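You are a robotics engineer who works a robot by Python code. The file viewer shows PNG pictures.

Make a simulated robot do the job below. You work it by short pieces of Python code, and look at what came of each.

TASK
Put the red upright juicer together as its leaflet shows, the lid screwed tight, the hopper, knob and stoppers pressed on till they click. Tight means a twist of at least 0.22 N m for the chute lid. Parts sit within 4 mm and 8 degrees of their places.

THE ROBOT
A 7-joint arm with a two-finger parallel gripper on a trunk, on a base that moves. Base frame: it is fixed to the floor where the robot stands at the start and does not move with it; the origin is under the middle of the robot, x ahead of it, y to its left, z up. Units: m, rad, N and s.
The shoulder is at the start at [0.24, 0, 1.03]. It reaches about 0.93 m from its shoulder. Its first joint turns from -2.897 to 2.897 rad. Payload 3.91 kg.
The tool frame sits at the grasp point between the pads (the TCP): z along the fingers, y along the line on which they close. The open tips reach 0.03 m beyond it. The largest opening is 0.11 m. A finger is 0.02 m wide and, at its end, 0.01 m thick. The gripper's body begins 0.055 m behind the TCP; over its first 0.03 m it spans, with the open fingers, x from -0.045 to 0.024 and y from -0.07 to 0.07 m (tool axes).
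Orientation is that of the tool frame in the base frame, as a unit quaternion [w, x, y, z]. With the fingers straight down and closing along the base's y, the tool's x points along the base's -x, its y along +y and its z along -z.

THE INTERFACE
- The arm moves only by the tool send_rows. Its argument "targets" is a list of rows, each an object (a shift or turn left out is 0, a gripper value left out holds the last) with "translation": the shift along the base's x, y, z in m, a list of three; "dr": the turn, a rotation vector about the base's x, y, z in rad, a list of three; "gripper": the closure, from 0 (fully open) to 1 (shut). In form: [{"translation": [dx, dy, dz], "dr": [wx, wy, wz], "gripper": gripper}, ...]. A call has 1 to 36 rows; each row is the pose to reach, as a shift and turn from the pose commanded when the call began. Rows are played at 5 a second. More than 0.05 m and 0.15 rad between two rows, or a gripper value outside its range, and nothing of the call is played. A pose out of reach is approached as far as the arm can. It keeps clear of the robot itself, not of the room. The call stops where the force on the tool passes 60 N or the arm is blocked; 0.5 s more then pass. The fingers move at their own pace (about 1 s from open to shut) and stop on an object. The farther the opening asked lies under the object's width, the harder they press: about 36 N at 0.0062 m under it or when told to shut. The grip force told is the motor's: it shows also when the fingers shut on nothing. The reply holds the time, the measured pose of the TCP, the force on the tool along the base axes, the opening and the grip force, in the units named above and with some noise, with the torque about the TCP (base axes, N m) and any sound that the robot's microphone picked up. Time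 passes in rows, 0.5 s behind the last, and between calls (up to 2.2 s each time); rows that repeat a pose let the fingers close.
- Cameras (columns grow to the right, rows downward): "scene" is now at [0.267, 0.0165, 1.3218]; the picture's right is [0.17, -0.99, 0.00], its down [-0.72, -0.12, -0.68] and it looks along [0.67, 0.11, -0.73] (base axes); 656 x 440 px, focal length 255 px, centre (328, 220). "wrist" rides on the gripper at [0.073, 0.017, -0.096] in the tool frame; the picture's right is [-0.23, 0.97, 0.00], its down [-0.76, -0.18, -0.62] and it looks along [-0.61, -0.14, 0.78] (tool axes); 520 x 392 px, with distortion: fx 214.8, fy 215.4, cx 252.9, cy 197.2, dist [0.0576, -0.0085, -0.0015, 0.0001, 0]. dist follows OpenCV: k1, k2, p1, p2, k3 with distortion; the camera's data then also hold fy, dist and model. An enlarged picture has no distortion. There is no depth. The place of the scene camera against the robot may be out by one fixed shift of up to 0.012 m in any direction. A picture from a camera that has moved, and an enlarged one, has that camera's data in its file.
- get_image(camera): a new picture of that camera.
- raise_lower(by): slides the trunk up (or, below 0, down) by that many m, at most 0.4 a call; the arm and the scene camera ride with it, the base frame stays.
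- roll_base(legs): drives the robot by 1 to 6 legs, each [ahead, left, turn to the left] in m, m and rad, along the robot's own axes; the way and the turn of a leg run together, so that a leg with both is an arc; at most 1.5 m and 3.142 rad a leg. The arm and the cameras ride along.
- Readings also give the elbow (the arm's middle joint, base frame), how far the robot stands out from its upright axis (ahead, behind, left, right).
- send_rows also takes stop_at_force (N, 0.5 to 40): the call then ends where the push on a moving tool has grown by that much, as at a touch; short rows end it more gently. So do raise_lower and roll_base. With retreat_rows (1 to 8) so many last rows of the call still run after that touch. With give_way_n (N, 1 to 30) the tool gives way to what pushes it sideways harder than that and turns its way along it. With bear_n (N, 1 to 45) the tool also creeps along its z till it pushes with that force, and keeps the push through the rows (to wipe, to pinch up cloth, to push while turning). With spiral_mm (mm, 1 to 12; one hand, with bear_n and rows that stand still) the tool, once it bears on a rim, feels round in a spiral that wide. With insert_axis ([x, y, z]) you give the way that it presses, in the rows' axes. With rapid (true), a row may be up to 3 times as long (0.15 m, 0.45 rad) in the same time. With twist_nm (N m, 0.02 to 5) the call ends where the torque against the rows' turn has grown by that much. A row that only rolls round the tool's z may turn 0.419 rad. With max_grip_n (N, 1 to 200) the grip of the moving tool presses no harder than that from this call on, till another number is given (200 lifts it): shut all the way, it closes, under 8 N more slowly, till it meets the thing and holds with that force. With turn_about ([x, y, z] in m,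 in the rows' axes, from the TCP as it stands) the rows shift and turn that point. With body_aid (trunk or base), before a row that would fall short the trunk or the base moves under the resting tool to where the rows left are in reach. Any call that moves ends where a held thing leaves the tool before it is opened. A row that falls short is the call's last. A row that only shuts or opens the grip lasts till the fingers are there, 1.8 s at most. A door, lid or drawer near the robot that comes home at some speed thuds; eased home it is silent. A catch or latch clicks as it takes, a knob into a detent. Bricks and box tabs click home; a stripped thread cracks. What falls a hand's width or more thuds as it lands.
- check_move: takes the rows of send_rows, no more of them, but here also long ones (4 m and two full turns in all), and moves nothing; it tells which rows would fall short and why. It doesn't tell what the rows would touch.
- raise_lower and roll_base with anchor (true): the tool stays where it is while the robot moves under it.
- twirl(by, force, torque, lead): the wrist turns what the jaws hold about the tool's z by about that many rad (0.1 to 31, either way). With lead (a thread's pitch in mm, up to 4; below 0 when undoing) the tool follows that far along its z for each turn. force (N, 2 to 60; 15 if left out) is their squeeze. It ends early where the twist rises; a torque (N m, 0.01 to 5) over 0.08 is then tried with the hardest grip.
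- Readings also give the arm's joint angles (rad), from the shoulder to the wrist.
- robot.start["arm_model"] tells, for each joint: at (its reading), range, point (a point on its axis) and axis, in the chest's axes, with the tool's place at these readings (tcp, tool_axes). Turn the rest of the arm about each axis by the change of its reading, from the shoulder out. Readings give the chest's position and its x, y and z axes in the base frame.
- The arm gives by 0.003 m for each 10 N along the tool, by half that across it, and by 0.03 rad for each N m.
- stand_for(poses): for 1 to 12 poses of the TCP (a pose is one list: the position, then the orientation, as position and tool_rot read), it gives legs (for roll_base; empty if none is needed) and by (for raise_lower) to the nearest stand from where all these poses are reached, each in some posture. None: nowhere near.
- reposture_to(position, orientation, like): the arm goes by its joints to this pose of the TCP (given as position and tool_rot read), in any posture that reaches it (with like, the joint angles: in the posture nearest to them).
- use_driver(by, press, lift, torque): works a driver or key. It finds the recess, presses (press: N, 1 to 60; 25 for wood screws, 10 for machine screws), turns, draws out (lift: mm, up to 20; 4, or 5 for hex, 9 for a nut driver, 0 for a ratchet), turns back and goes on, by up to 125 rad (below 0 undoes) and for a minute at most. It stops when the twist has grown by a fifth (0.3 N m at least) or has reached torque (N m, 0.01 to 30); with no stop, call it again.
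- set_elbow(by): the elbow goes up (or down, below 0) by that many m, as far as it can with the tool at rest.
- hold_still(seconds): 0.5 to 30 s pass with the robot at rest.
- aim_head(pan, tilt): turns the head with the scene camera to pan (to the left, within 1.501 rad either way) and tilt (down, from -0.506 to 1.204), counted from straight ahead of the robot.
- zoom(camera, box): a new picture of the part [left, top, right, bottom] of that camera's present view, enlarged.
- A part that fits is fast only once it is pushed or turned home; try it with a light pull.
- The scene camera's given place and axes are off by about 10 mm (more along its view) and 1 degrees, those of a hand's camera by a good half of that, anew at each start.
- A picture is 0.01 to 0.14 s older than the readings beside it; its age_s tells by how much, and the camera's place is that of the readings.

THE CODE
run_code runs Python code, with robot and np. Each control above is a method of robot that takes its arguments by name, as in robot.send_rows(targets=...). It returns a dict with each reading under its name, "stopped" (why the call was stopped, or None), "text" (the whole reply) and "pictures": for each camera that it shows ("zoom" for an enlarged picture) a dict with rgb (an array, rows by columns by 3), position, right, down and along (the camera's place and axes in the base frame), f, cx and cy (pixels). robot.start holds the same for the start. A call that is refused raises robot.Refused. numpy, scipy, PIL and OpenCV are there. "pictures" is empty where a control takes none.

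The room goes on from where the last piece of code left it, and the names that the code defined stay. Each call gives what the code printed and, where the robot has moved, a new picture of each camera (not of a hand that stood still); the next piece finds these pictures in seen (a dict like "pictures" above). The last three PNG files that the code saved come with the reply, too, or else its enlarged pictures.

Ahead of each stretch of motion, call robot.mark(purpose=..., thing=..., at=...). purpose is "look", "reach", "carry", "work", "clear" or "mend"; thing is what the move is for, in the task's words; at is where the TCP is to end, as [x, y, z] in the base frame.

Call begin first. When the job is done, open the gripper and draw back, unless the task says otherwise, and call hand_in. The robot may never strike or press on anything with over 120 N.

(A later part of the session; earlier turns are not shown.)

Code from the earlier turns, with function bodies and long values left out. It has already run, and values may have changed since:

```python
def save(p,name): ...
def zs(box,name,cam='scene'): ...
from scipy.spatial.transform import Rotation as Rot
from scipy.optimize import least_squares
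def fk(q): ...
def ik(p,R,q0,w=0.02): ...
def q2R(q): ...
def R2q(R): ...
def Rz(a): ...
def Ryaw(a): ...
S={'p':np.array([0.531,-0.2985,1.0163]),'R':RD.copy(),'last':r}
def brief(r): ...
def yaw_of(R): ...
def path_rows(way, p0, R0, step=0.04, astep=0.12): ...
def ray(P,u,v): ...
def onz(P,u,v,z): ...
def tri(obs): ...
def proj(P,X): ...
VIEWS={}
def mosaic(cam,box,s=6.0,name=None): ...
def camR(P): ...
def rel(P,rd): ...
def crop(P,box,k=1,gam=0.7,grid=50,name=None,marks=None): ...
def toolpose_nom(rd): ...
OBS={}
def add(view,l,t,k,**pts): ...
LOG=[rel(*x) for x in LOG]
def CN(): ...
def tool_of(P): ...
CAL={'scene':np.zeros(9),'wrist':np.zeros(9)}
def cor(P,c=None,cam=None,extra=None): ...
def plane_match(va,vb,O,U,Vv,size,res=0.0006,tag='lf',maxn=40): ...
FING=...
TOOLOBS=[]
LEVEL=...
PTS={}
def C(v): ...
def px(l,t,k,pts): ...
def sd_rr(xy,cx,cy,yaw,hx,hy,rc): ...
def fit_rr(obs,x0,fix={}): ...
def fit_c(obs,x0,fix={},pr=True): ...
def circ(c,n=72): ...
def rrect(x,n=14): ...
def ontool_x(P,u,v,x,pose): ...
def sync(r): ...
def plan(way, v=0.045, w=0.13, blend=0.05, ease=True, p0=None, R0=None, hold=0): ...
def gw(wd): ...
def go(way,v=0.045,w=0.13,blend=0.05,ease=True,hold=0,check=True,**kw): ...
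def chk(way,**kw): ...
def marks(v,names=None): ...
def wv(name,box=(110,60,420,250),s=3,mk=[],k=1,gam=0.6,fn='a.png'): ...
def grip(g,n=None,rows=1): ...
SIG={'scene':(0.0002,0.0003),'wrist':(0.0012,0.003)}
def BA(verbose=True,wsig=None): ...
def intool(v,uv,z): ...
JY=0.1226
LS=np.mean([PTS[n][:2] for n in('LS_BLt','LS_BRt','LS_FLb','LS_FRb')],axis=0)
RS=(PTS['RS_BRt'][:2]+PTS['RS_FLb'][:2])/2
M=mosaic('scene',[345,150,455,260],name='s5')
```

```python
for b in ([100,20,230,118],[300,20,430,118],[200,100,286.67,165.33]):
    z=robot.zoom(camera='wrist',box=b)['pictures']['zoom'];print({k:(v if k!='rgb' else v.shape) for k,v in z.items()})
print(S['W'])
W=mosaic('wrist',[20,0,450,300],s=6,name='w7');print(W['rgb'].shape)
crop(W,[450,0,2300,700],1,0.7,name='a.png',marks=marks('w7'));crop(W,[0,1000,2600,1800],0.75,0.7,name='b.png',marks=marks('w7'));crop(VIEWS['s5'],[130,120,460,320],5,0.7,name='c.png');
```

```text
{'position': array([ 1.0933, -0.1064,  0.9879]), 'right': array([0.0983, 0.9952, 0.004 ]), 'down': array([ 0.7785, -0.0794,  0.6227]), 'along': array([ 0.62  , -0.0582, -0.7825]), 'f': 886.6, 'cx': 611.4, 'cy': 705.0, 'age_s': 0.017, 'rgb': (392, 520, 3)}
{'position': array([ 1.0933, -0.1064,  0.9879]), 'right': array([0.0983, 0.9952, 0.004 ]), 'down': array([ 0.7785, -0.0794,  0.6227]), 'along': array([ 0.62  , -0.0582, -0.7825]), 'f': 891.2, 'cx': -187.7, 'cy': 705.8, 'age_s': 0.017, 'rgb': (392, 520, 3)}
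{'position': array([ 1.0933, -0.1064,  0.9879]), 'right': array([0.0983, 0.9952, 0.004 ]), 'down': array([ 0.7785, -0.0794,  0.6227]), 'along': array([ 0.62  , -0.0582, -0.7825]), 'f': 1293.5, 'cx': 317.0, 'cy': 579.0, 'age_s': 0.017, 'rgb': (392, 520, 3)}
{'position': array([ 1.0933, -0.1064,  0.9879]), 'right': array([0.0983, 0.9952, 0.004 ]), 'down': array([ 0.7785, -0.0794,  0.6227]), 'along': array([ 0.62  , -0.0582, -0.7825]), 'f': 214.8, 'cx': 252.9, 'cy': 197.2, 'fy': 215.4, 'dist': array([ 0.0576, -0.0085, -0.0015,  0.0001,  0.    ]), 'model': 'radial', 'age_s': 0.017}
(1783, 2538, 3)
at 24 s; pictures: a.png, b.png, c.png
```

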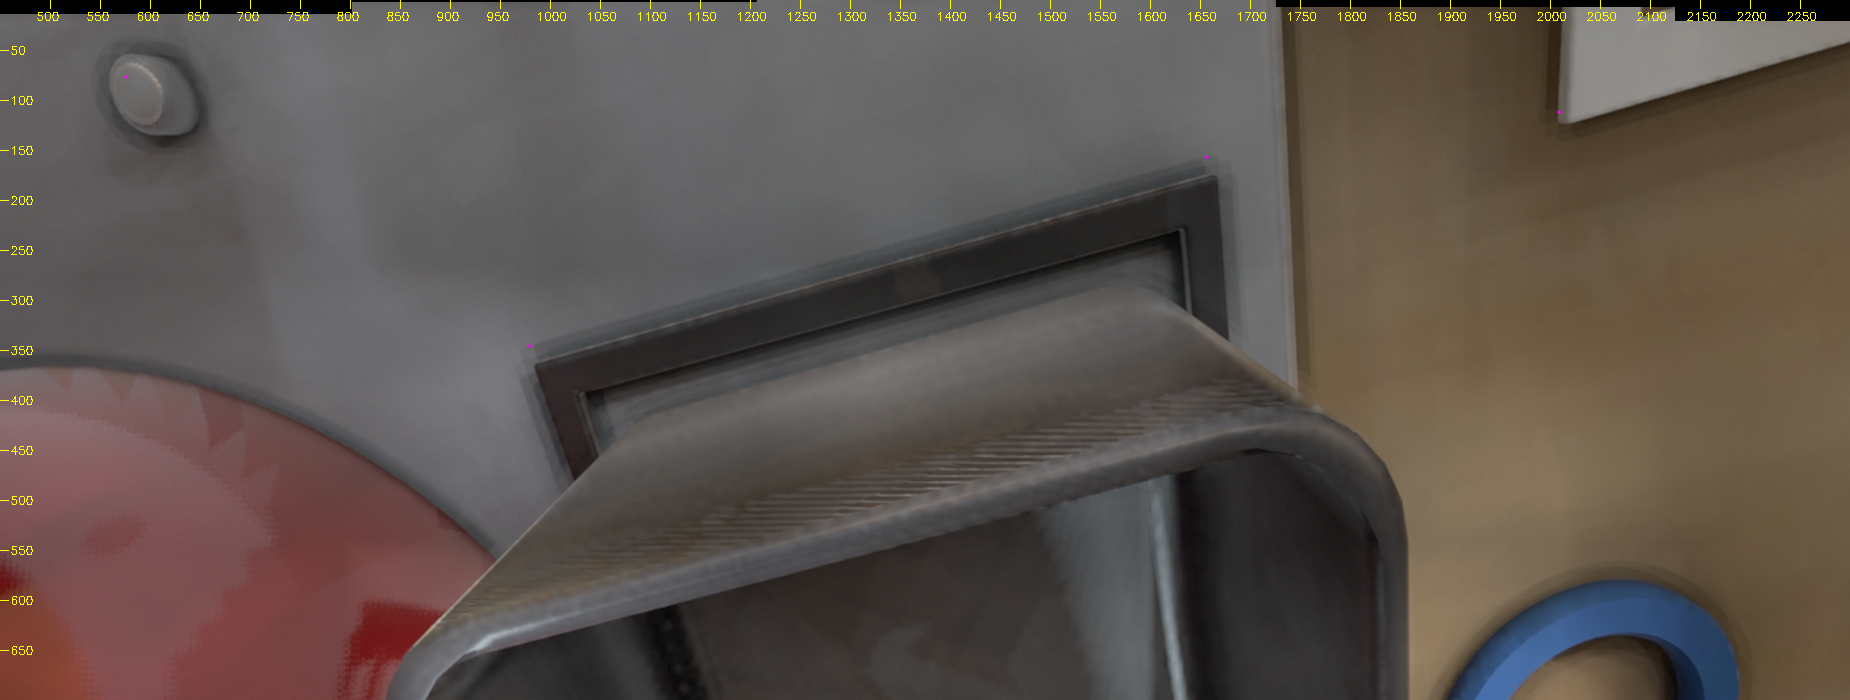

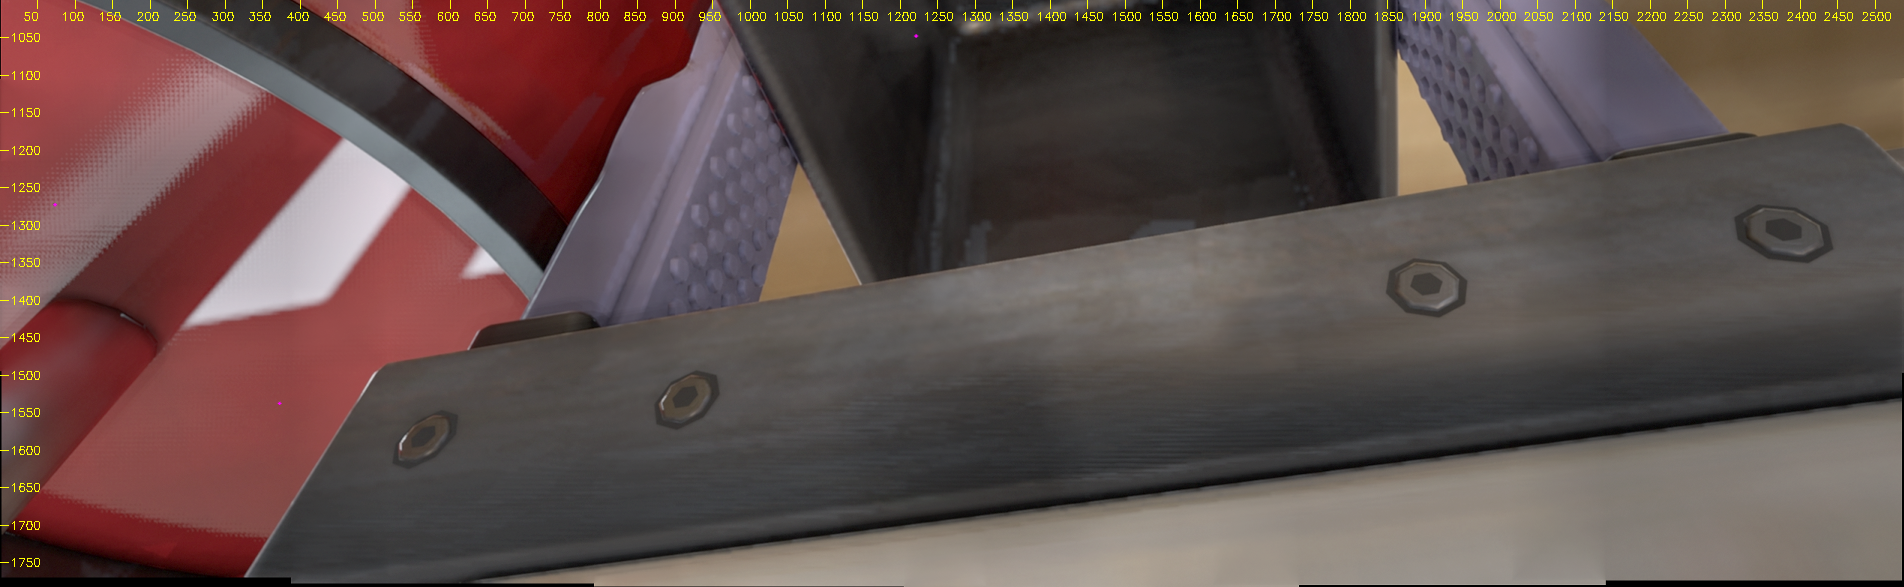

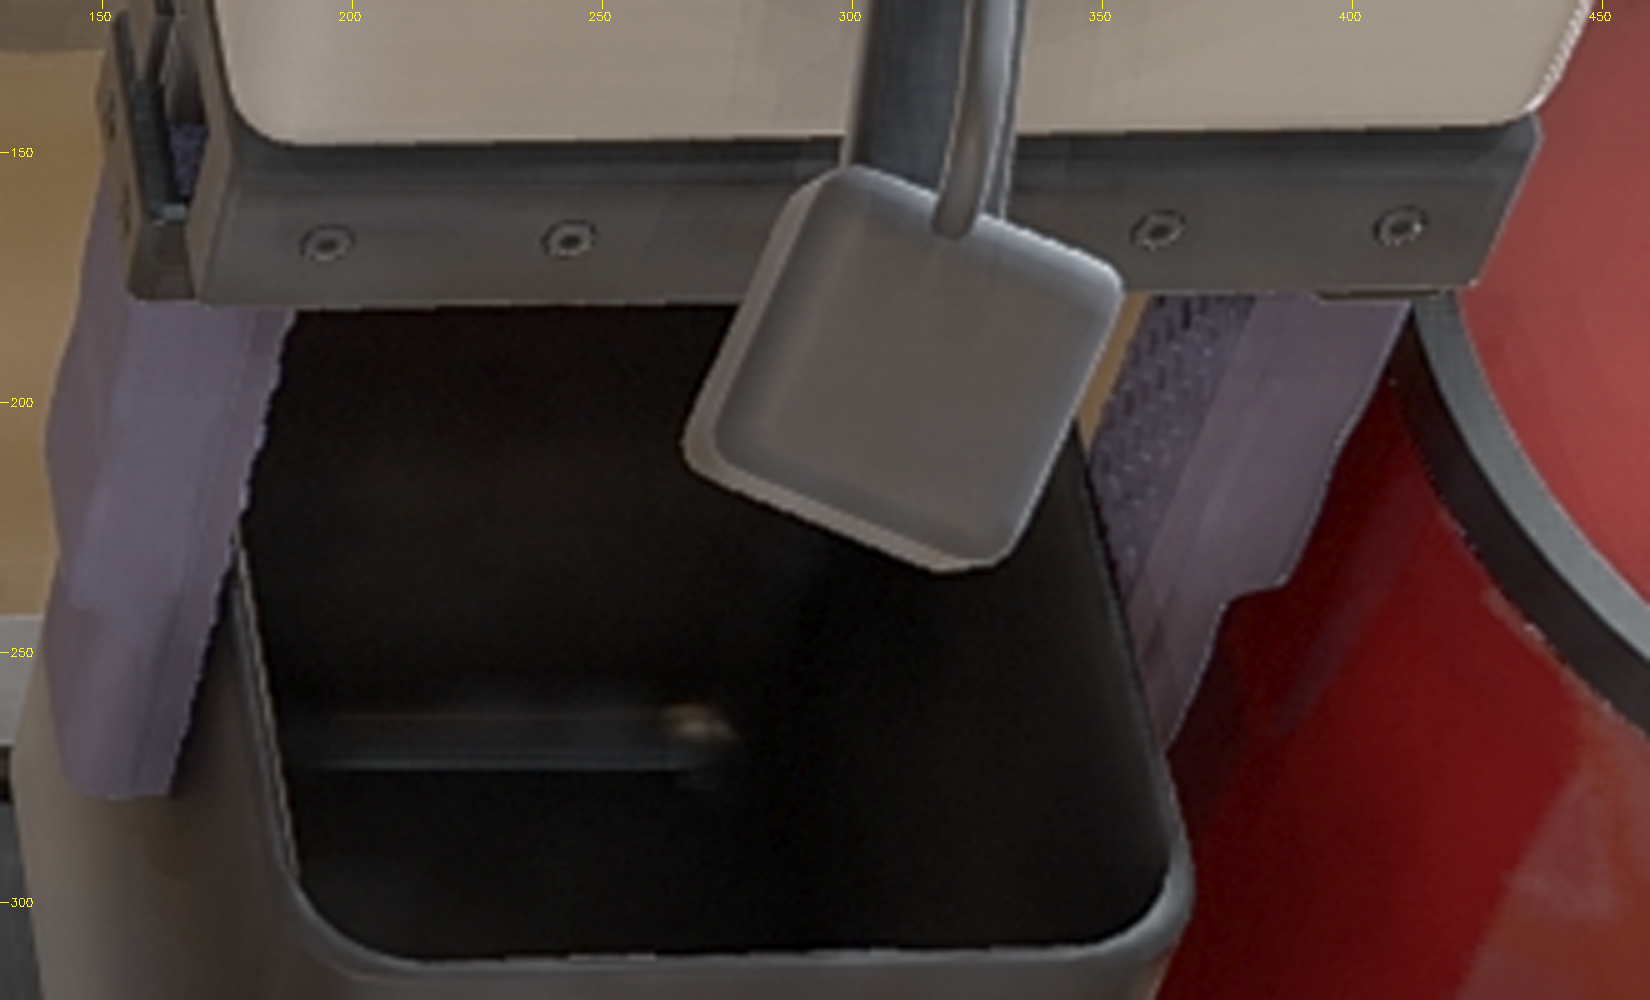

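```python
add('w7',450,0,1,peg=(136,92),LS_FRb=(535,367),LS_FLb=(1216,176))
add('s5',0,0,2,LS_BLt=(229,540),LS_FLb=(275,925),LS_FRb=(656,919),peg=(835,1038),holder=(1273,986),shaft=(1234,189),notchL=(1175,597),notchR=(1262,594))
TOBS=[] # (view, station wrist view, name, uv)
def addt(view,st,l,t,k,**pts):
    for n,(X,Y) in pts.items(): TOBS.append((view,st,n,(l+(X+0.5)/k-0.5,t+(Y+0.5)/k-0.5)))
addt('s5','w7',130,120,5,A=(327,243),B=(569,240),C=(1158,230),D=(1400,227))
addt('w7','w7',0,1000,0.75,A=(1784,230),B=(1426,285),C=(685,398),D=(424,437))
addt('s4','w4',0,0,1.6,a=(1087,688),b=(1063,602),d=(985,326))
def tpts(g):
    xs,zs,y1,y2,ox,oy=g
    return {n:np.array(p)+[ox,oy,0] for n,p in dict(A=(xs,y1,zs),B=(xs,y2,zs),C=(xs,-y2,zs),D=(xs,-y1,zs),a=(-xs,y1,zs),b=(-xs,y2,zs),c=(-xs,-y2,zs),d=(-xs,-y1,zs)).items()}
CAL['scr']=np.array([0.02,-0.06,0.05,0.027,0,0])
def toolp(P,c=None,extra=None):
    # tool pose of a wrist view, with its own adjustment
    c=CAL['wrist'] if c is None else c
    Q=cor(P,c,cam='wrist',extra=extra);t,Rc=CN();Rt=Rc@Rot.from_rotvec(c[3:6]).as_matrix();tt=t+Rc@c[:3]
    R=camR(Q)@Rt.T;return Q['position']-R@tt,R
def BA(verbose=True,wsig=None,osig=(0.002,0.0005)):
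    sg=dict(SIG);
    if wsig: sg['wrist']=wsig
    names=[n for n in OBS if len(OBS[n])>=2];views=sorted({v for n in names for v in OBS[n]}|{o[0] for o in TOBS}|{o[1] for o in TOBS})
    X0=np.array([tri([(cor(VIEWS[v]),*uv) for v,uv in OBS[n].items()])[0] for n in names])
    ni={n:i for i,n in enumerate(names)}
    per={v:([ni[n] for n in names if v in OBS[n]],np.array([OBS[n][v] for n in names if v in OBS[n]])) for v in views}
    nv=len(views);pf,Rf=tool_of(VIEWS['f0']);tn,Rn=CN();N0=24
    lite={v:{k:x for k,x in VIEWS[v].items() if k not in('rgb','read')} for v in views+['f0']}
    def unpack(x): return x[:9],np.r_[x[9:15],0,0,0],x[15:18],x[18:24],x[N0:N0+6*nv].reshape(nv,6),x[N0+6*nv:].reshape(-1,3)
    def fun(x,det=False):
        cs,cw,fg,sc,ex,X=unpack(x);res=[];D={};Pc={}
        for j,v in enumerate(views):
            cam=lite[v]['cam'];P=cor(lite[v],cs if cam=='scene' else cw,extra=ex[j]);Pc[v]=P
            if len(per[v][0]):
                e=proj(P,X[per[v][0]])-per[v][1];res.append(e.ravel()/0.7);D[v]=e
            res.append(np.r_[ex[j,:3]/sg[cam][0],ex[j,3:]/sg[cam][1]])
        P=cor(lite['f0'],cw,extra=np.zeros(6));a,sl,zt_=fg;fe=[]
        for s,sy in (('L',-1),('R',1)):
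            for t,sx in (('p',1),('m',-1)):
                uv=proj(P,(np.array([[sx*a,sy*0.0549,zt_],[sx*(a+sl*0.05),sy*0.0549,zt_-0.05]])+[sc[4],sc[5],0])@Rf.T+pf)
                fe+=list(uv[0]-FING[s+t]);d=uv[1]-uv[0];d/=np.linalg.norm(d);w=np.array(FING[s+t+'e'])-uv[0];fe.append(d[0]*w[1]-d[1]*w[0])
        res.append(np.array(fe)/1.5);D['fing']=np.array(fe)
        te=[];T=tpts(sc);Rt=Rn@Rot.from_rotvec(cw[3:6]).as_matrix();tt=tn+Rn@cw[:3]
        for v,st,n,uv in TOBS:
            Q=Pc[st];R=np.c_[Q['right'],Q['down'],Q['along']]@Rt.T;p=Q['position']-R@tt
            te+=list((proj(Pc[v],p+R@T[n])[0]-uv)/(3.0 if v==st else 0.5))
        res.append(np.array(te));D['tool']=np.array(te)
        for g in LEVEL:
            z=np.array([X[ni[n],2] for n in g if n in ni])
            if len(z)>1: res.append((z-z.mean())/0.0002)
        res.append(np.r_[cs[:3]/0.01,cs[3:6]/0.017,cs[6:9]/0.007,cw[:3]/0.006,cw[3:6]/0.01,(a-0.01)/0.002,sl/0.05,(zt_-0.03)/0.001,sc[4]/osig[0],sc[5]/osig[1]])
        return D if det else np.concatenate(res)
    x0=np.r_[CAL['scene'],CAL['wrist'][:6],CAL['fing'],CAL['scr'],np.zeros(6*nv),X0.ravel()]
    s=least_squares(fun,x0,loss='soft_l1',f_scale=2.0,x_scale=0.001,max_nfev=30)
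    cs,cw,fg,sc,ex,X=unpack(s.x);CAL['scene'],CAL['wrist']=cs,cw;CAL['fing']=fg;CAL['scr']=sc
    for j,v in enumerate(views): VIEWS[v]['adj']=ex[j]
    PTS.update(dict(zip(names,X)))
    sd=np.sqrt(np.diag(np.linalg.inv(s.jac.T@s.jac)))
    print('scene',cs,'\nwrist',cw[:6],'sd',sd[9:15],'\nfing',fg,'scr',sc,sd[18:24],'cost',s.cost)
    D=fun(s.x,True)
    for v in D:
        if len(D[v]): print(v,'rms %.2f max %.2f'%(np.sqrt(np.mean(D[v]**2)),np.abs(D[v]).max()),(names[per[v][0][int(np.argmax(np.abs(D[v]).max(1)))]],(VIEWS[v]['adj']*1000).round(2)) if v in per else D[v].round(1))
    for v in views:
        if VIEWS[v]['cam']=='wrist':
            p,R=toolp(VIEWS[v]);p0,R0=tool_of(VIEWS[v]);print(' ',v,'TCP true-stated mm',((p-p0)*1000).round(2),'rot',(Rot.from_matrix(R@R0.T).as_rotvec()*1000).round(1))
    if verbose:
        for n,i in ni.items():
            if not n.startswith('lf'): print(n,X[i],(sd[N0+6*nv+3*i:N0+3+6*nv+3*i]*1000).round(1))
BA(False);BA(False,wsig=(0.0003,0.0005))
```

```text
scene [-0.0018  0.0086 -0.0059 -0.0062  0.0026 -0.004   0.0046  0.001   0.0007] 
wrist [-0.0061  0.0047 -0.0052  0.0114 -0.0036  0.0022] sd [0.0005 0.001  0.0009 0.0018 0.0012 0.0009] 
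fing [0.0095 0.0011 0.0302] scr [ 0.0224 -0.062   0.0457  0.0251  0.0009  0.0001] [0.0002 0.001  0.0001 0.0001 0.0008 0.0005] cost 57.528725933307065
s1 rms 0.40 max 1.22 ('tabFR', array([ 0.02,  0.02,  0.03, -0.12,  0.14, -0.03]))
s2 rms 0.21 max 0.66 ('LS_FRb', array([-0.02, -0.03, -0.07, -0.02, -0.09,  0.06]))
s3 rms 0.35 max 0.68 ('yellow', array([-0.01, -0.04,  0.01,  0.08, -0.01,  0.  ]))
s4 rms 0.51 max 0.89 ('sieveBR', array([ 0.06,  0.03, -0.04,  0.05,  0.02,  0.02]))
s5 rms 0.22 max 0.58 ('LS_FRb', array([-0.05,  0.01,  0.07,  0.  , -0.06, -0.06]))
w2 rms 0.41 max 0.86 ('yellow', array([ 1.27, -1.12,  0.59, -0.9 ,  2.18,  0.3 ]))
w3 rms 0.36 max 1.01 ('LS_FRb', array([ 0.82, -0.6 ,  0.14, -0.48,  1.35,  1.13]))
w4 rms 0.79 max 1.68 ('peg', array([-0.01,  1.42,  0.08,  1.57,  0.25,  2.38]))
w6 rms 0.37 max 0.63 ('LS_FLb', array([ 0.15,  0.18, -2.31,  4.03,  2.61, -3.34]))
w7 rms 1.05 max 1.72 ('LS_FRb', array([-3.31, -0.12,  0.66,  9.51,  3.66,  0.53]))
fing rms 0.76 max 1.32 [ 0.3  0.6 -0.9  0.2  0.6 -0.3 -1.3  0.1 -1.3 -0.6  0.2 -1.1]
tool rms 0.63 max 1.38 [ 0.2  0.4  0.1  0.1 -0.3  0.4 -1.   0.1  1.  -0.1  1.3 -0.3  0.2 -0.   0.1  0.4  0.6  0.6 -0.2 -1.1  0.5  1.4]
  w2 TCP true-stated mm [ 0.73  1.44 -1.07] rot [ 0.8 -1.9  1.1]
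  w3 TCP true-stated mm [-0.54  0.9  -0.44] rot [ 1.8 -0.1 -0.1]
  w4 TCP true-stated mm [0.04 1.01 0.71] rot [-1.4  1.8 -1.7]
  w6 TCP true-stated mm [-0.61 -1.7   1.62] rot [-4.   0.3  4.2]
  w7 TCP true-stated mm [-0.96 -2.75 -1.28] rot [4.1 9.1 1.9]
scene [-0.0004  0.0012 -0.0138 -0.0065  0.0012 -0.0045  0.0015  0.0028 -0.0071] 
wrist [-0.0069  0.005  -0.0055  0.0116 -0.0022  0.003 ] sd [0.0003 0.0007 0.0008 0.001  0.0007 0.0007] 
fing [0.0095 0.0021 0.03  ] scr [ 0.0228 -0.0626  0.0457  0.0251  0.0009 -0.0005] [0.0002 0.001  0.0001 0.0001 0.0003 0.0003] cost 96.40332726736592
s1 rms 0.42 max 1.36 ('tabFR', array([ 0.06,  0.06,  0.  , -0.23,  0.27,  0.08]))
s2 rms 0.26 max 1.11 ('LS_FLb', array([-0.05, -0.03, -0.03,  0.02, -0.09,  0.02]))
s3 rms 0.35 max 0.58 ('yellow', array([-0.03, -0.06,  0.02,  0.13, -0.04,  0.01]))
s4 rms 0.75 max 1.68 ('LS_FLb', array([ 0.16,  0.01, -0.09,  0.07,  0.03,  0.01]))
s5 rms 0.35 max 0.81 ('LS_BLt', array([-0.13,  0.02,  0.09,  0.  , -0.15, -0.12]))
w2 rms 0.46 max 0.88 ('RS_FLb', array([ 0.16,  0.12,  0.22, -0.32,  0.29, -0.18]))
w3 rms 0.35 max 0.87 ('peg', array([ 0.59, -0.27, -0.11,  0.07,  0.36,  0.11]))
w4 rms 0.71 max 1.50 ('peg', array([-0.17,  0.78,  0.45,  0.1 , -0.41,  0.51]))
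w6 rms 1.18 max 2.43 ('LS_FRb', array([-0.08, -0.16, -0.73,  0.33,  0.1 , -0.29]))
w7 rms 2.35 max 4.16 ('LS_FRb', array([-0.94, -0.17,  0.01,  0.34,  0.03,  0.15]))
fing rms 1.45 max 2.91 [ 0.3  1.1 -0.1  0.1  1.   1.  -2.9  0.6 -1.5 -2.2  0.3 -2.4]
tool rms 1.13 max 3.26 [ 0.2  1.  -0.   0.5 -1.   0.4 -1.6 -0.   1.7 -0.7  1.6 -0.6  0.2  0.1 -0.5  0.7  0.7  0.   0.1 -1.1  1.8  3.3]
  w2 TCP true-stated mm [ 0.32 -0.03 -0.07] rot [-0.1 -0.3  0.3]
  w3 TCP true-stated mm [-0.42  0.56 -0.08] rot [0.3 0.1 0.1]
  w4 TCP true-stated mm [0.29 0.86 0.13] rot [-0.1  0.  -0.7]
  w6 TCP true-stated mm [ 0.01 -0.62  0.44] rot [-0.3 -0.1  0.3]
  w7 TCP true-stated mm [-0.25 -0.92 -0.14] rot [ 0.2  0.3 -0.1]
at 24 s; pictures: none, as the robot has not moved
```

```python
src=None
OBS['LS_FRt']={'w7':OBS['LS_FRb'].pop('w7')};OBS['LS_FLt']={'w7':OBS['LS_FLb'].pop('w7')}
ALIAS={'LS_FRt':'LS_FRb','LS_FLt':'LS_FLb'}
def BA(verbose=True,wsig=None,osig=(0.002,0.0005),intr=1e-5):
    sg=dict(SIG);
    if wsig: sg['wrist']=wsig
    names=[n for n in OBS if len(OBS[n])>=2 and n not in ALIAS];views=sorted({v for n in names+list(ALIAS) for v in OBS[n]}|{o[0] for o in TOBS}|{o[1] for o in TOBS})
    X0=np.array([tri([(cor(VIEWS[v]),*uv) for v,uv in OBS[n].items()])[0] for n in names])
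    alln=names+list(ALIAS);ni={n:i for i,n in enumerate(alln)};ai=[ni[ALIAS[n]] for n in ALIAS]
    per={v:([ni[n] for n in alln if v in OBS[n]],np.array([OBS[n][v] for n in alln if v in OBS[n]])) for v in views}
    nv=len(views);pf,Rf=tool_of(VIEWS['f0']);tn,Rn=CN();N0=28
    lite={v:{k:x for k,x in VIEWS[v].items() if k not in('rgb','read')} for v in views+['f0']}
    def unpack(x):
        X=x[N0+6*nv:].reshape(-1,3);Y=X[ai].copy();Y[:,2]=X[ni['LS_BLt'],2]
        return x[:9],np.r_[x[9:15],0,0,0],x[15:18],x[18:24],x[N0:N0+6*nv].reshape(nv,6),np.r_[X,Y]
    def fun(x,det=False):
        cs,cw,fg,sc,ex,X=unpack(x);res=[];D={};Pc={};it=x[24:28]
        def wi(P):
            if P['cam']=='wrist': P['fy']=P['f']*(1+it[1]);P['cx']=P['cx']+P['f']*it[2];P['cy']=P['cy']+P['f']*it[3];P['f']=P['f']*(1+it[0])
            return P
        for j,v in enumerate(views):
            cam=lite[v]['cam'];P=wi(cor(lite[v],cs if cam=='scene' else cw,extra=ex[j]));Pc[v]=P
            if len(per[v][0]):
                e=proj(P,X[per[v][0]])-per[v][1];res.append(e.ravel()/(0.7 if cam=='scene' else 1.0));D[v]=e
            res.append(np.r_[ex[j,:3]/sg[cam][0],ex[j,3:]/sg[cam][1]])
        P=wi(cor(lite['f0'],cw,extra=np.zeros(6)));a,sl,zt_=fg;fe=[]
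        for s,sy in (('L',-1),('R',1)):
            for t,sx in (('p',1),('m',-1)):
                uv=proj(P,(np.array([[sx*a,sy*0.0549,zt_],[sx*(a+sl*0.05),sy*0.0549,zt_-0.05]])+[sc[4],sc[5],0])@Rf.T+pf)
                fe+=list(uv[0]-FING[s+t]);d=uv[1]-uv[0];d/=np.linalg.norm(d);w=np.array(FING[s+t+'e'])-uv[0];fe.append(d[0]*w[1]-d[1]*w[0])
        res.append(np.array(fe)/1.5);D['fing']=np.array(fe)
        te=[];T=tpts(sc);Rt=Rn@Rot.from_rotvec(cw[3:6]).as_matrix();tt=tn+Rn@cw[:3]
        for v,st,n,uv in TOBS:
            Q=Pc[st];R=np.c_[Q['right'],Q['down'],Q['along']]@Rt.T;p=Q['position']-R@tt
            te+=list((proj(Pc[v],p+R@T[n])[0]-uv)/(5.0 if v==st else 0.5 if n.isupper() else 1.5))
        res.append(np.array(te));D['tool']=np.array(te)
        for g in LEVEL:
            z=np.array([X[ni[n],2] for n in g if n in ni])
            if len(z)>1: res.append((z-z.mean())/0.0002)
        res.append(np.r_[cs[:3]/0.01,cs[3:6]/0.017,cs[6:9]/0.007,cw[:3]/0.006,cw[3:6]/0.01,(a-0.01)/0.002,sl/0.05,(zt_-0.03)/0.001,sc[4]/osig[0],sc[5]/osig[1],it/intr])
        return D if det else np.concatenate(res)
    x0=np.r_[CAL['scene'],CAL['wrist'][:6],CAL['fing'],CAL['scr'],np.zeros(4+6*nv),X0.ravel()]
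    s=least_squares(fun,x0,loss='soft_l1',f_scale=2.0,x_scale=0.001,max_nfev=30)
    cs,cw,fg,sc,ex,X=unpack(s.x);CAL['scene'],CAL['wrist']=cs,cw;CAL['fing']=fg;CAL['scr']=sc
    for j,v in enumerate(views): VIEWS[v]['adj']=ex[j]
    PTS.update(dict(zip(alln,X)))
    sd=np.sqrt(np.diag(np.linalg.inv(s.jac.T@s.jac)))
    print('scene',cs,'\nwrist',cw[:6],'sd',sd[9:15],'\nfing',fg,'scr',sc,sd[18:24],'intr',s.x[24:28],sd[24:28],'cost',s.cost)
    D=fun(s.x,True)
    for v in D:
        if len(D[v]): print(v,'rms %.2f max %.2f'%(np.sqrt(np.mean(D[v]**2)),np.abs(D[v]).max()),(alln[per[v][0][int(np.argmax(np.abs(D[v]).max(1)))]],(VIEWS[v]['adj']*1000).round(2)) if v in per else D[v].round(1))
    for v in views:
        if VIEWS[v]['cam']=='wrist':
            p,R=toolp(VIEWS[v]);p0,R0=tool_of(VIEWS[v]);print(' ',v,'TCP true-stated mm',((p-p0)*1000).round(2),'rot',(Rot.from_matrix(R@R0.T).as_rotvec()*1000).round(1))
    if verbose:
        for i,n in enumerate(names):
            if not n.startswith('lf'): print(n,X[i],(sd[N0+6*nv+3*i:N0+3+6*nv+3*i]*1000).round(1))
BA(False,intr=0.01,wsig=(0.0005,0.001));BA(False)
```

```text
scene [-0.0001 -0.0007 -0.013  -0.0076  0.0011 -0.0039  0.0003  0.0027 -0.0076] 
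wrist [-0.0069  0.0049 -0.0059  0.0079 -0.0019  0.0025] sd [0.0004 0.0008 0.0009 0.0026 0.0014 0.0008] 
fing [0.0095 0.0013 0.03  ] scr [ 0.0229 -0.0628  0.0456  0.025   0.0011 -0.0003] [0.0003 0.001  0.0002 0.0001 0.0005 0.0004] intr [ 0.0022 -0.0006 -0.0003  0.0042] [0.0022 0.0024 0.0016 0.0029] cost 41.382472025148616
s1 rms 0.32 max 0.99 ('yellow', array([ 0.06,  0.05, -0.01, -0.13,  0.23,  0.02]))
s2 rms 0.17 max 0.55 ('RS_FRb', array([-0.02, -0.01, -0.02, -0.02, -0.08,  0.01]))
s3 rms 0.28 max 0.46 ('RS_FLb', array([-0.04, -0.03,  0.03,  0.09, -0.06,  0.04]))
s4 rms 0.50 max 0.92 ('LS_FRb', array([ 0.07, -0.  , -0.05,  0.04,  0.02,  0.01]))
s5 rms 0.25 max 0.56 ('LS_FRb', array([-0.06, -0.02,  0.05,  0.01, -0.09, -0.08]))
w2 rms 0.55 max 1.41 ('yellow', array([ 0.32,  0.14,  0.23, -0.28,  0.67, -0.07]))
w3 rms 0.37 max 0.78 ('peg', array([ 0.47, -0.27, -0.12,  0.36,  0.42,  0.57]))
w4 rms 0.76 max 1.75 ('sieveBR', array([-0.1 ,  0.84,  0.45,  0.06, -0.44,  0.61]))
w6 rms 0.99 max 1.54 ('LS_FRb', array([-0.22, -0.3 , -0.38,  0.75,  0.25, -0.8 ]))
w7 rms 0.43 max 0.93 ('LS_FRt', array([-1.12, -0.21, -0.19,  0.21, -0.06,  0.51]))
fing rms 0.63 max 1.37 [-0.1  0.5  0.1 -0.2  0.4  0.4 -1.4  0.3 -0.5 -1.   0.2 -0.9]
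tool rms 0.77 max 1.59 [ 0.4  0.6  0.3  0.1 -0.6 -0.1 -1.2 -0.6  1.6 -0.6  1.3 -0.6  0.2 -0.3 -0.4  0.   1.1  0.1  0.8 -0.4  1.3  1. ]
  w2 TCP true-stated mm [ 0.48  0.11 -0.07] rot [ 0.2 -0.5  0.5]
  w3 TCP true-stated mm [-0.43  0.45 -0.1 ] rot [ 0.6  0.5 -0.2]
  w4 TCP true-stated mm [0.22 0.92 0.16] rot [-0.1  0.  -0.7]
  w6 TCP true-stated mm [ 0.15 -0.57  0.06] rot [-0.8 -0.2  0.8]
  w7 TCP true-stated mm [-0.42 -1.09 -0.  ] rot [ 0.3  0.2 -0.4]
scene [-0.001   0.0041 -0.0088 -0.0071  0.0019 -0.0038  0.0024  0.0018 -0.0028] 
wrist [-0.0064  0.0044 -0.0054  0.0103 -0.0027  0.0022] sd [0.0005 0.001  0.0009 0.0018 0.0013 0.0009] 
fing [0.0095 0.0013 0.0301] scr [ 0.0227 -0.0622  0.0457  0.0251  0.0012 -0.    ] [0.0003 0.001  0.0002 0.0001 0.0008 0.0004] intr [ 0. -0.  0.  0.] [0. 0. 0. 0.] cost 32.380839075601564
s1 rms 0.33 max 0.98 ('yellow', array([ 0.03,  0.04,  0.01, -0.11,  0.16, -0.01]))
s2 rms 0.17 max 0.55 ('RS_FRb', array([-0.01, -0.02, -0.04, -0.02, -0.08,  0.04]))
s3 rms 0.27 max 0.45 ('yellow', array([-0.02, -0.02,  0.01,  0.07, -0.03,  0.01]))
s4 rms 0.45 max 0.72 ('LS_FRb', array([ 0.04,  0.01, -0.04,  0.05,  0.02,  0.01]))
s5 rms 0.25 max 0.52 ('LS_FRb', array([-0.03,  0.  ,  0.06,  0.  , -0.06, -0.05]))
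w2 rms 0.54 max 1.24 ('yellow', array([ 0.96, -0.55,  0.69,  0.03,  1.28,  0.12]))
w3 rms 0.40 max 0.73 ('peg', array([ 0.67, -0.54,  0.2 ,  0.15,  1.09,  1.07]))
w4 rms 0.78 max 1.60 ('sieveBR', array([-0.15,  1.33,  0.3 ,  0.96,  0.41,  2.13]))
w6 rms 0.39 max 0.52 ('LS_FRb', array([-0.14, -0.35, -0.91,  2.17,  1.12, -3.8 ]))
w7 rms 0.34 max 0.67 ('LS_FRt', array([-2.17, -0.01, -0.66,  2.57,  0.91,  1.83]))
fing rms 0.42 max 0.74 [ 0.1  0.4 -0.4 -0.   0.4  0.1 -0.7  0.  -0.7 -0.3  0.  -0.7]
tool rms 0.51 max 1.10 [ 0.2  0.3  0.3 -0.  -0.3  0.3 -0.8 -0.1  1.1 -0.2  0.9 -0.2  0.3 -0.1 -0.1  0.2  0.6  0.3  0.4 -0.2  0.8  1.1]
  w2 TCP true-stated mm [ 0.75  0.84 -0.87] rot [ 0.8 -0.7  0.7]
  w3 TCP true-stated mm [-0.48  0.73 -0.5 ] rot [ 1.4  0.5 -0.2]
  w4 TCP true-stated mm [0.17 1.13 0.53] rot [-0.8  1.7 -1.4]
  w6 TCP true-stated mm [-0.07 -1.09  0.32] rot [-2.3 -1.3  3.7]
  w7 TCP true-stated mm [-0.88 -1.97  0.32] rot [ 2.1  2.4 -0.9]
at 24 s; pictures: none, as the robot has not moved
```

```python
for v,uv in (('w5',px(0,0,1.3,[(107,457)])[0]),('w6',px(0,0,1.1,[(584,648)])[0])):
    print(v,onz(cor(VIEWS[v],extra=np.zeros(6)),*uv,0.773),PTS['LS_FLb'])
p7,R7=toolp(VIEWS['w7']);print('tool',p7,yaw_of(R7),R7[:,2],'reading',S['last']['position'])
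LS=np.mean([PTS[n][:2] for n in('LS_BLt','LS_BRt','LS_FLb','LS_FRb')],axis=0);print('seat',LS,PTS['LS_FLb'])
ztop=p7[2]-0.0013
ob=[('s5',px(130,120,5,[(450,990),(1050,972),(1120,560),(1180,820),(228,560),(275,860)])+px(0,0,2,[(405,628),(722,617)])),('w7',px(450,0,1,[(700,555),(1100,440),(1407,600),(388,700)]))]
x=fit_rr(ob,[1.168,-0.115,ztop,JY,0.0538,0.0417,0.011],fix=dict(hx=0.0538,hy=0.0417,rc=0.011))
ob=[('s5',px(0,0,2,[(380,855),(570,851),(305,800),(272,600),(318,843),(625,840)])),('w7',px(450,0,1,[(700,400),(1080,292)]))]
xb=fit_rr(ob,[1.168,-0.115,ztop-0.1,JY,0.0538,0.0417,0.011],fix=dict(z=ztop-0.1,rc=0.011,yaw=x[3],hx=0.0538,hy=0.0417))
```

```text
w5 [ 1.1012 -0.0737  0.773 ] [ 1.0995 -0.0748  0.7733]
w6 [ 1.0998 -0.0739  0.773 ] [ 1.0995 -0.0748  0.7733]
tool [ 1.1668 -0.1158  0.891 ] 0.12977382927328046 [-0.0025  0.0061 -1.    ] reading [1.1682, -0.1151, 0.8914]
seat [ 1.1656 -0.1156] [ 1.0995 -0.0748  0.7733]
{'cx': np.float64(1.1668), 'cy': np.float64(-0.1161), 'z': np.float64(0.8882), 'yaw': np.float64(0.1327), 'hx': np.float64(0.0538), 'hy': np.float64(0.0417), 'rc': np.float64(0.011)} res [ 0.7  0.4  0.2 -0.2 -0.4 -0.2 -0.6 -0.7 -0.1  0.5  0.2 -0.8]
{'cx': np.float64(1.1689), 'cy': np.float64(-0.1157), 'z': np.float64(0.7897), 'yaw': np.float64(0.1327), 'hx': np.float64(0.0538), 'hy': np.float64(0.0417), 'rc': np.float64(0.011)} res [-0.6 -0.4 -0.5  0.6 -0.2 -0.1  2.1  2.2]
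at 24 s; pictures: none, as the robot has not moved
```

```python
def down(dz,dxy=(0,0),dyaw=0,f=3,step=0.005,first=0.3,tilt=None,**kw):
    n=max(2,int(np.ceil(abs(dz)/step)));rows=[];m=max(1,int(round(n*first)))
    rv=np.array([0,0,dyaw])+(np.zeros(3) if tilt is None else tilt)
    for i in range(1,n+1):
        a=min(1,i/m);rows.append({'translation':[dxy[0]*a,dxy[1]*a,-dz*i/n],'dr':(rv*a).tolist()})
    if f: kw['stop_at_force']=f
    r=sync(robot.send_rows(targets=rows,**kw));S['yaw']+=(yaw_of(S['R'])-S['yaw']+np.pi)%(2*np.pi)-np.pi;return r
r=down(0.021,(-0.002,0.0),-0.009,f=3,step=0.004)
M=mosaic('scene',[345,165,455,238],name='s6');crop(M,[0,0,900,900],2,0.6,name='b.png');
```

```text
t 26.0 TCP [ 1.1649 -0.1137  0.8787] yaw 0.120 z [0.0028 0.0061] F [0.5, 0.6, 0.2] T [0.02, -0.05, -0.01] w 0.0847 ff 17.4 stop: stopped in row 5: the force on the tool changed by as much as was asked; the commanded pose now lies on the row's line, as far along as the tool got
  q [-0.63, 1.705, 1.888, 1.806, 1.513, 1.236, 1.871] elb [0.9945, 0.1829, 1.2051] chest [0.583, -0.0007, 1.1656]
  >> joints allow a turn about the tool's z of: [1.047, -4.887]
  >> stopped in row 5: the force on the tool changed by as much as was asked; the commanded pose now lies on the row's line, as far along as the tool got
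at 26 s; pictures: scene, wrist, b.png
```

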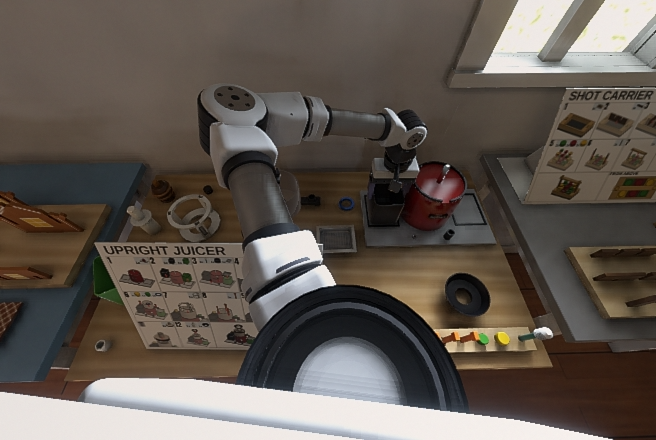

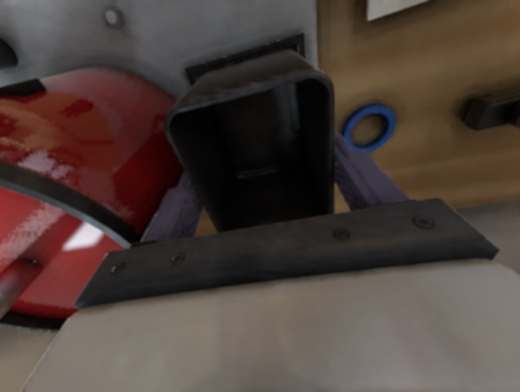

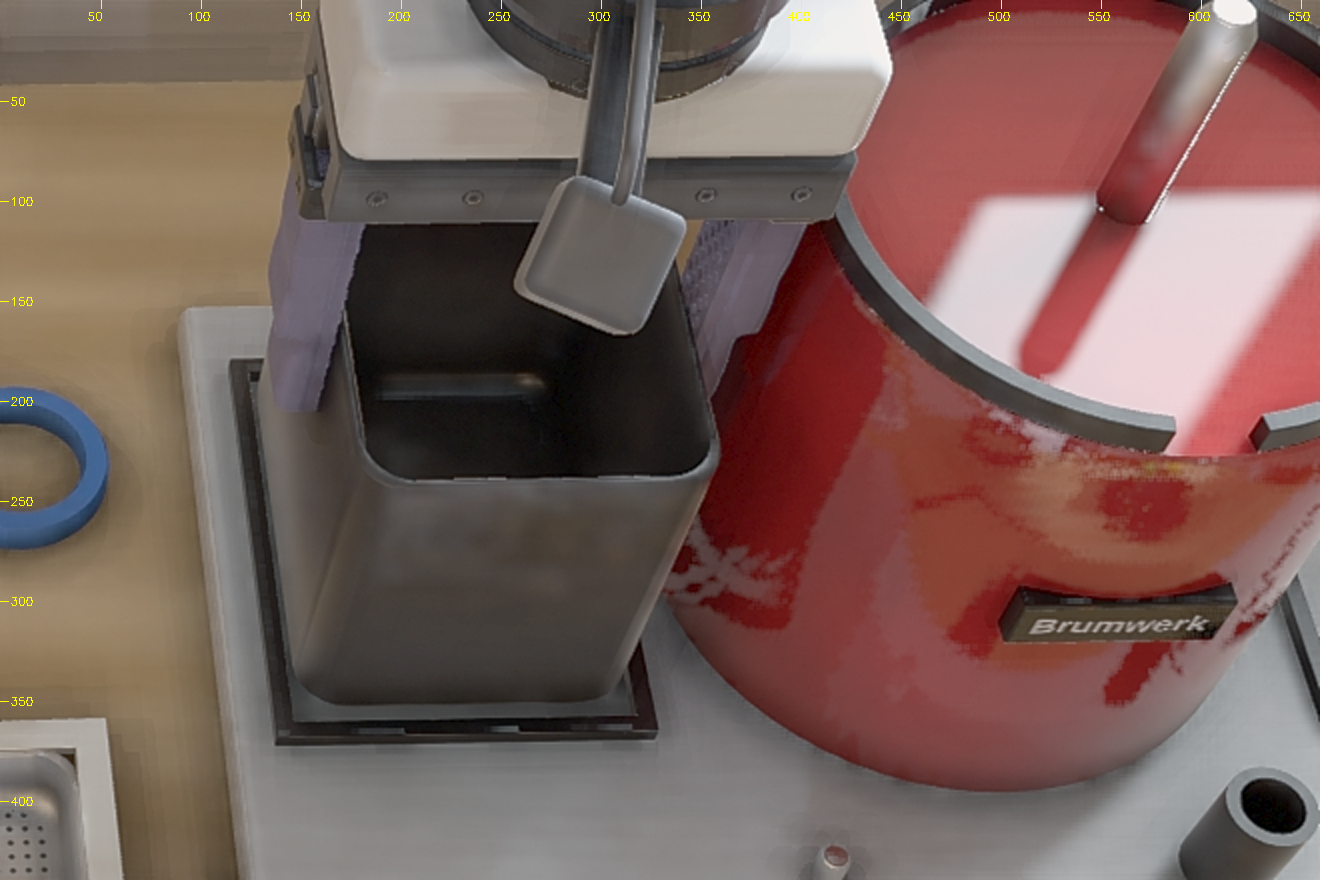

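```python
W=mosaic('wrist',[150,20,350,150],s=6,name='w8')
crop(VIEWS['s6'],[100,140,380,390],6,0.6,name='a.png');crop(W,[0,0,1300,800],1.5,0.6,name='b.png',marks=marks('w8'));
```

```text
at 26 s; pictures: a.png, b.png
```

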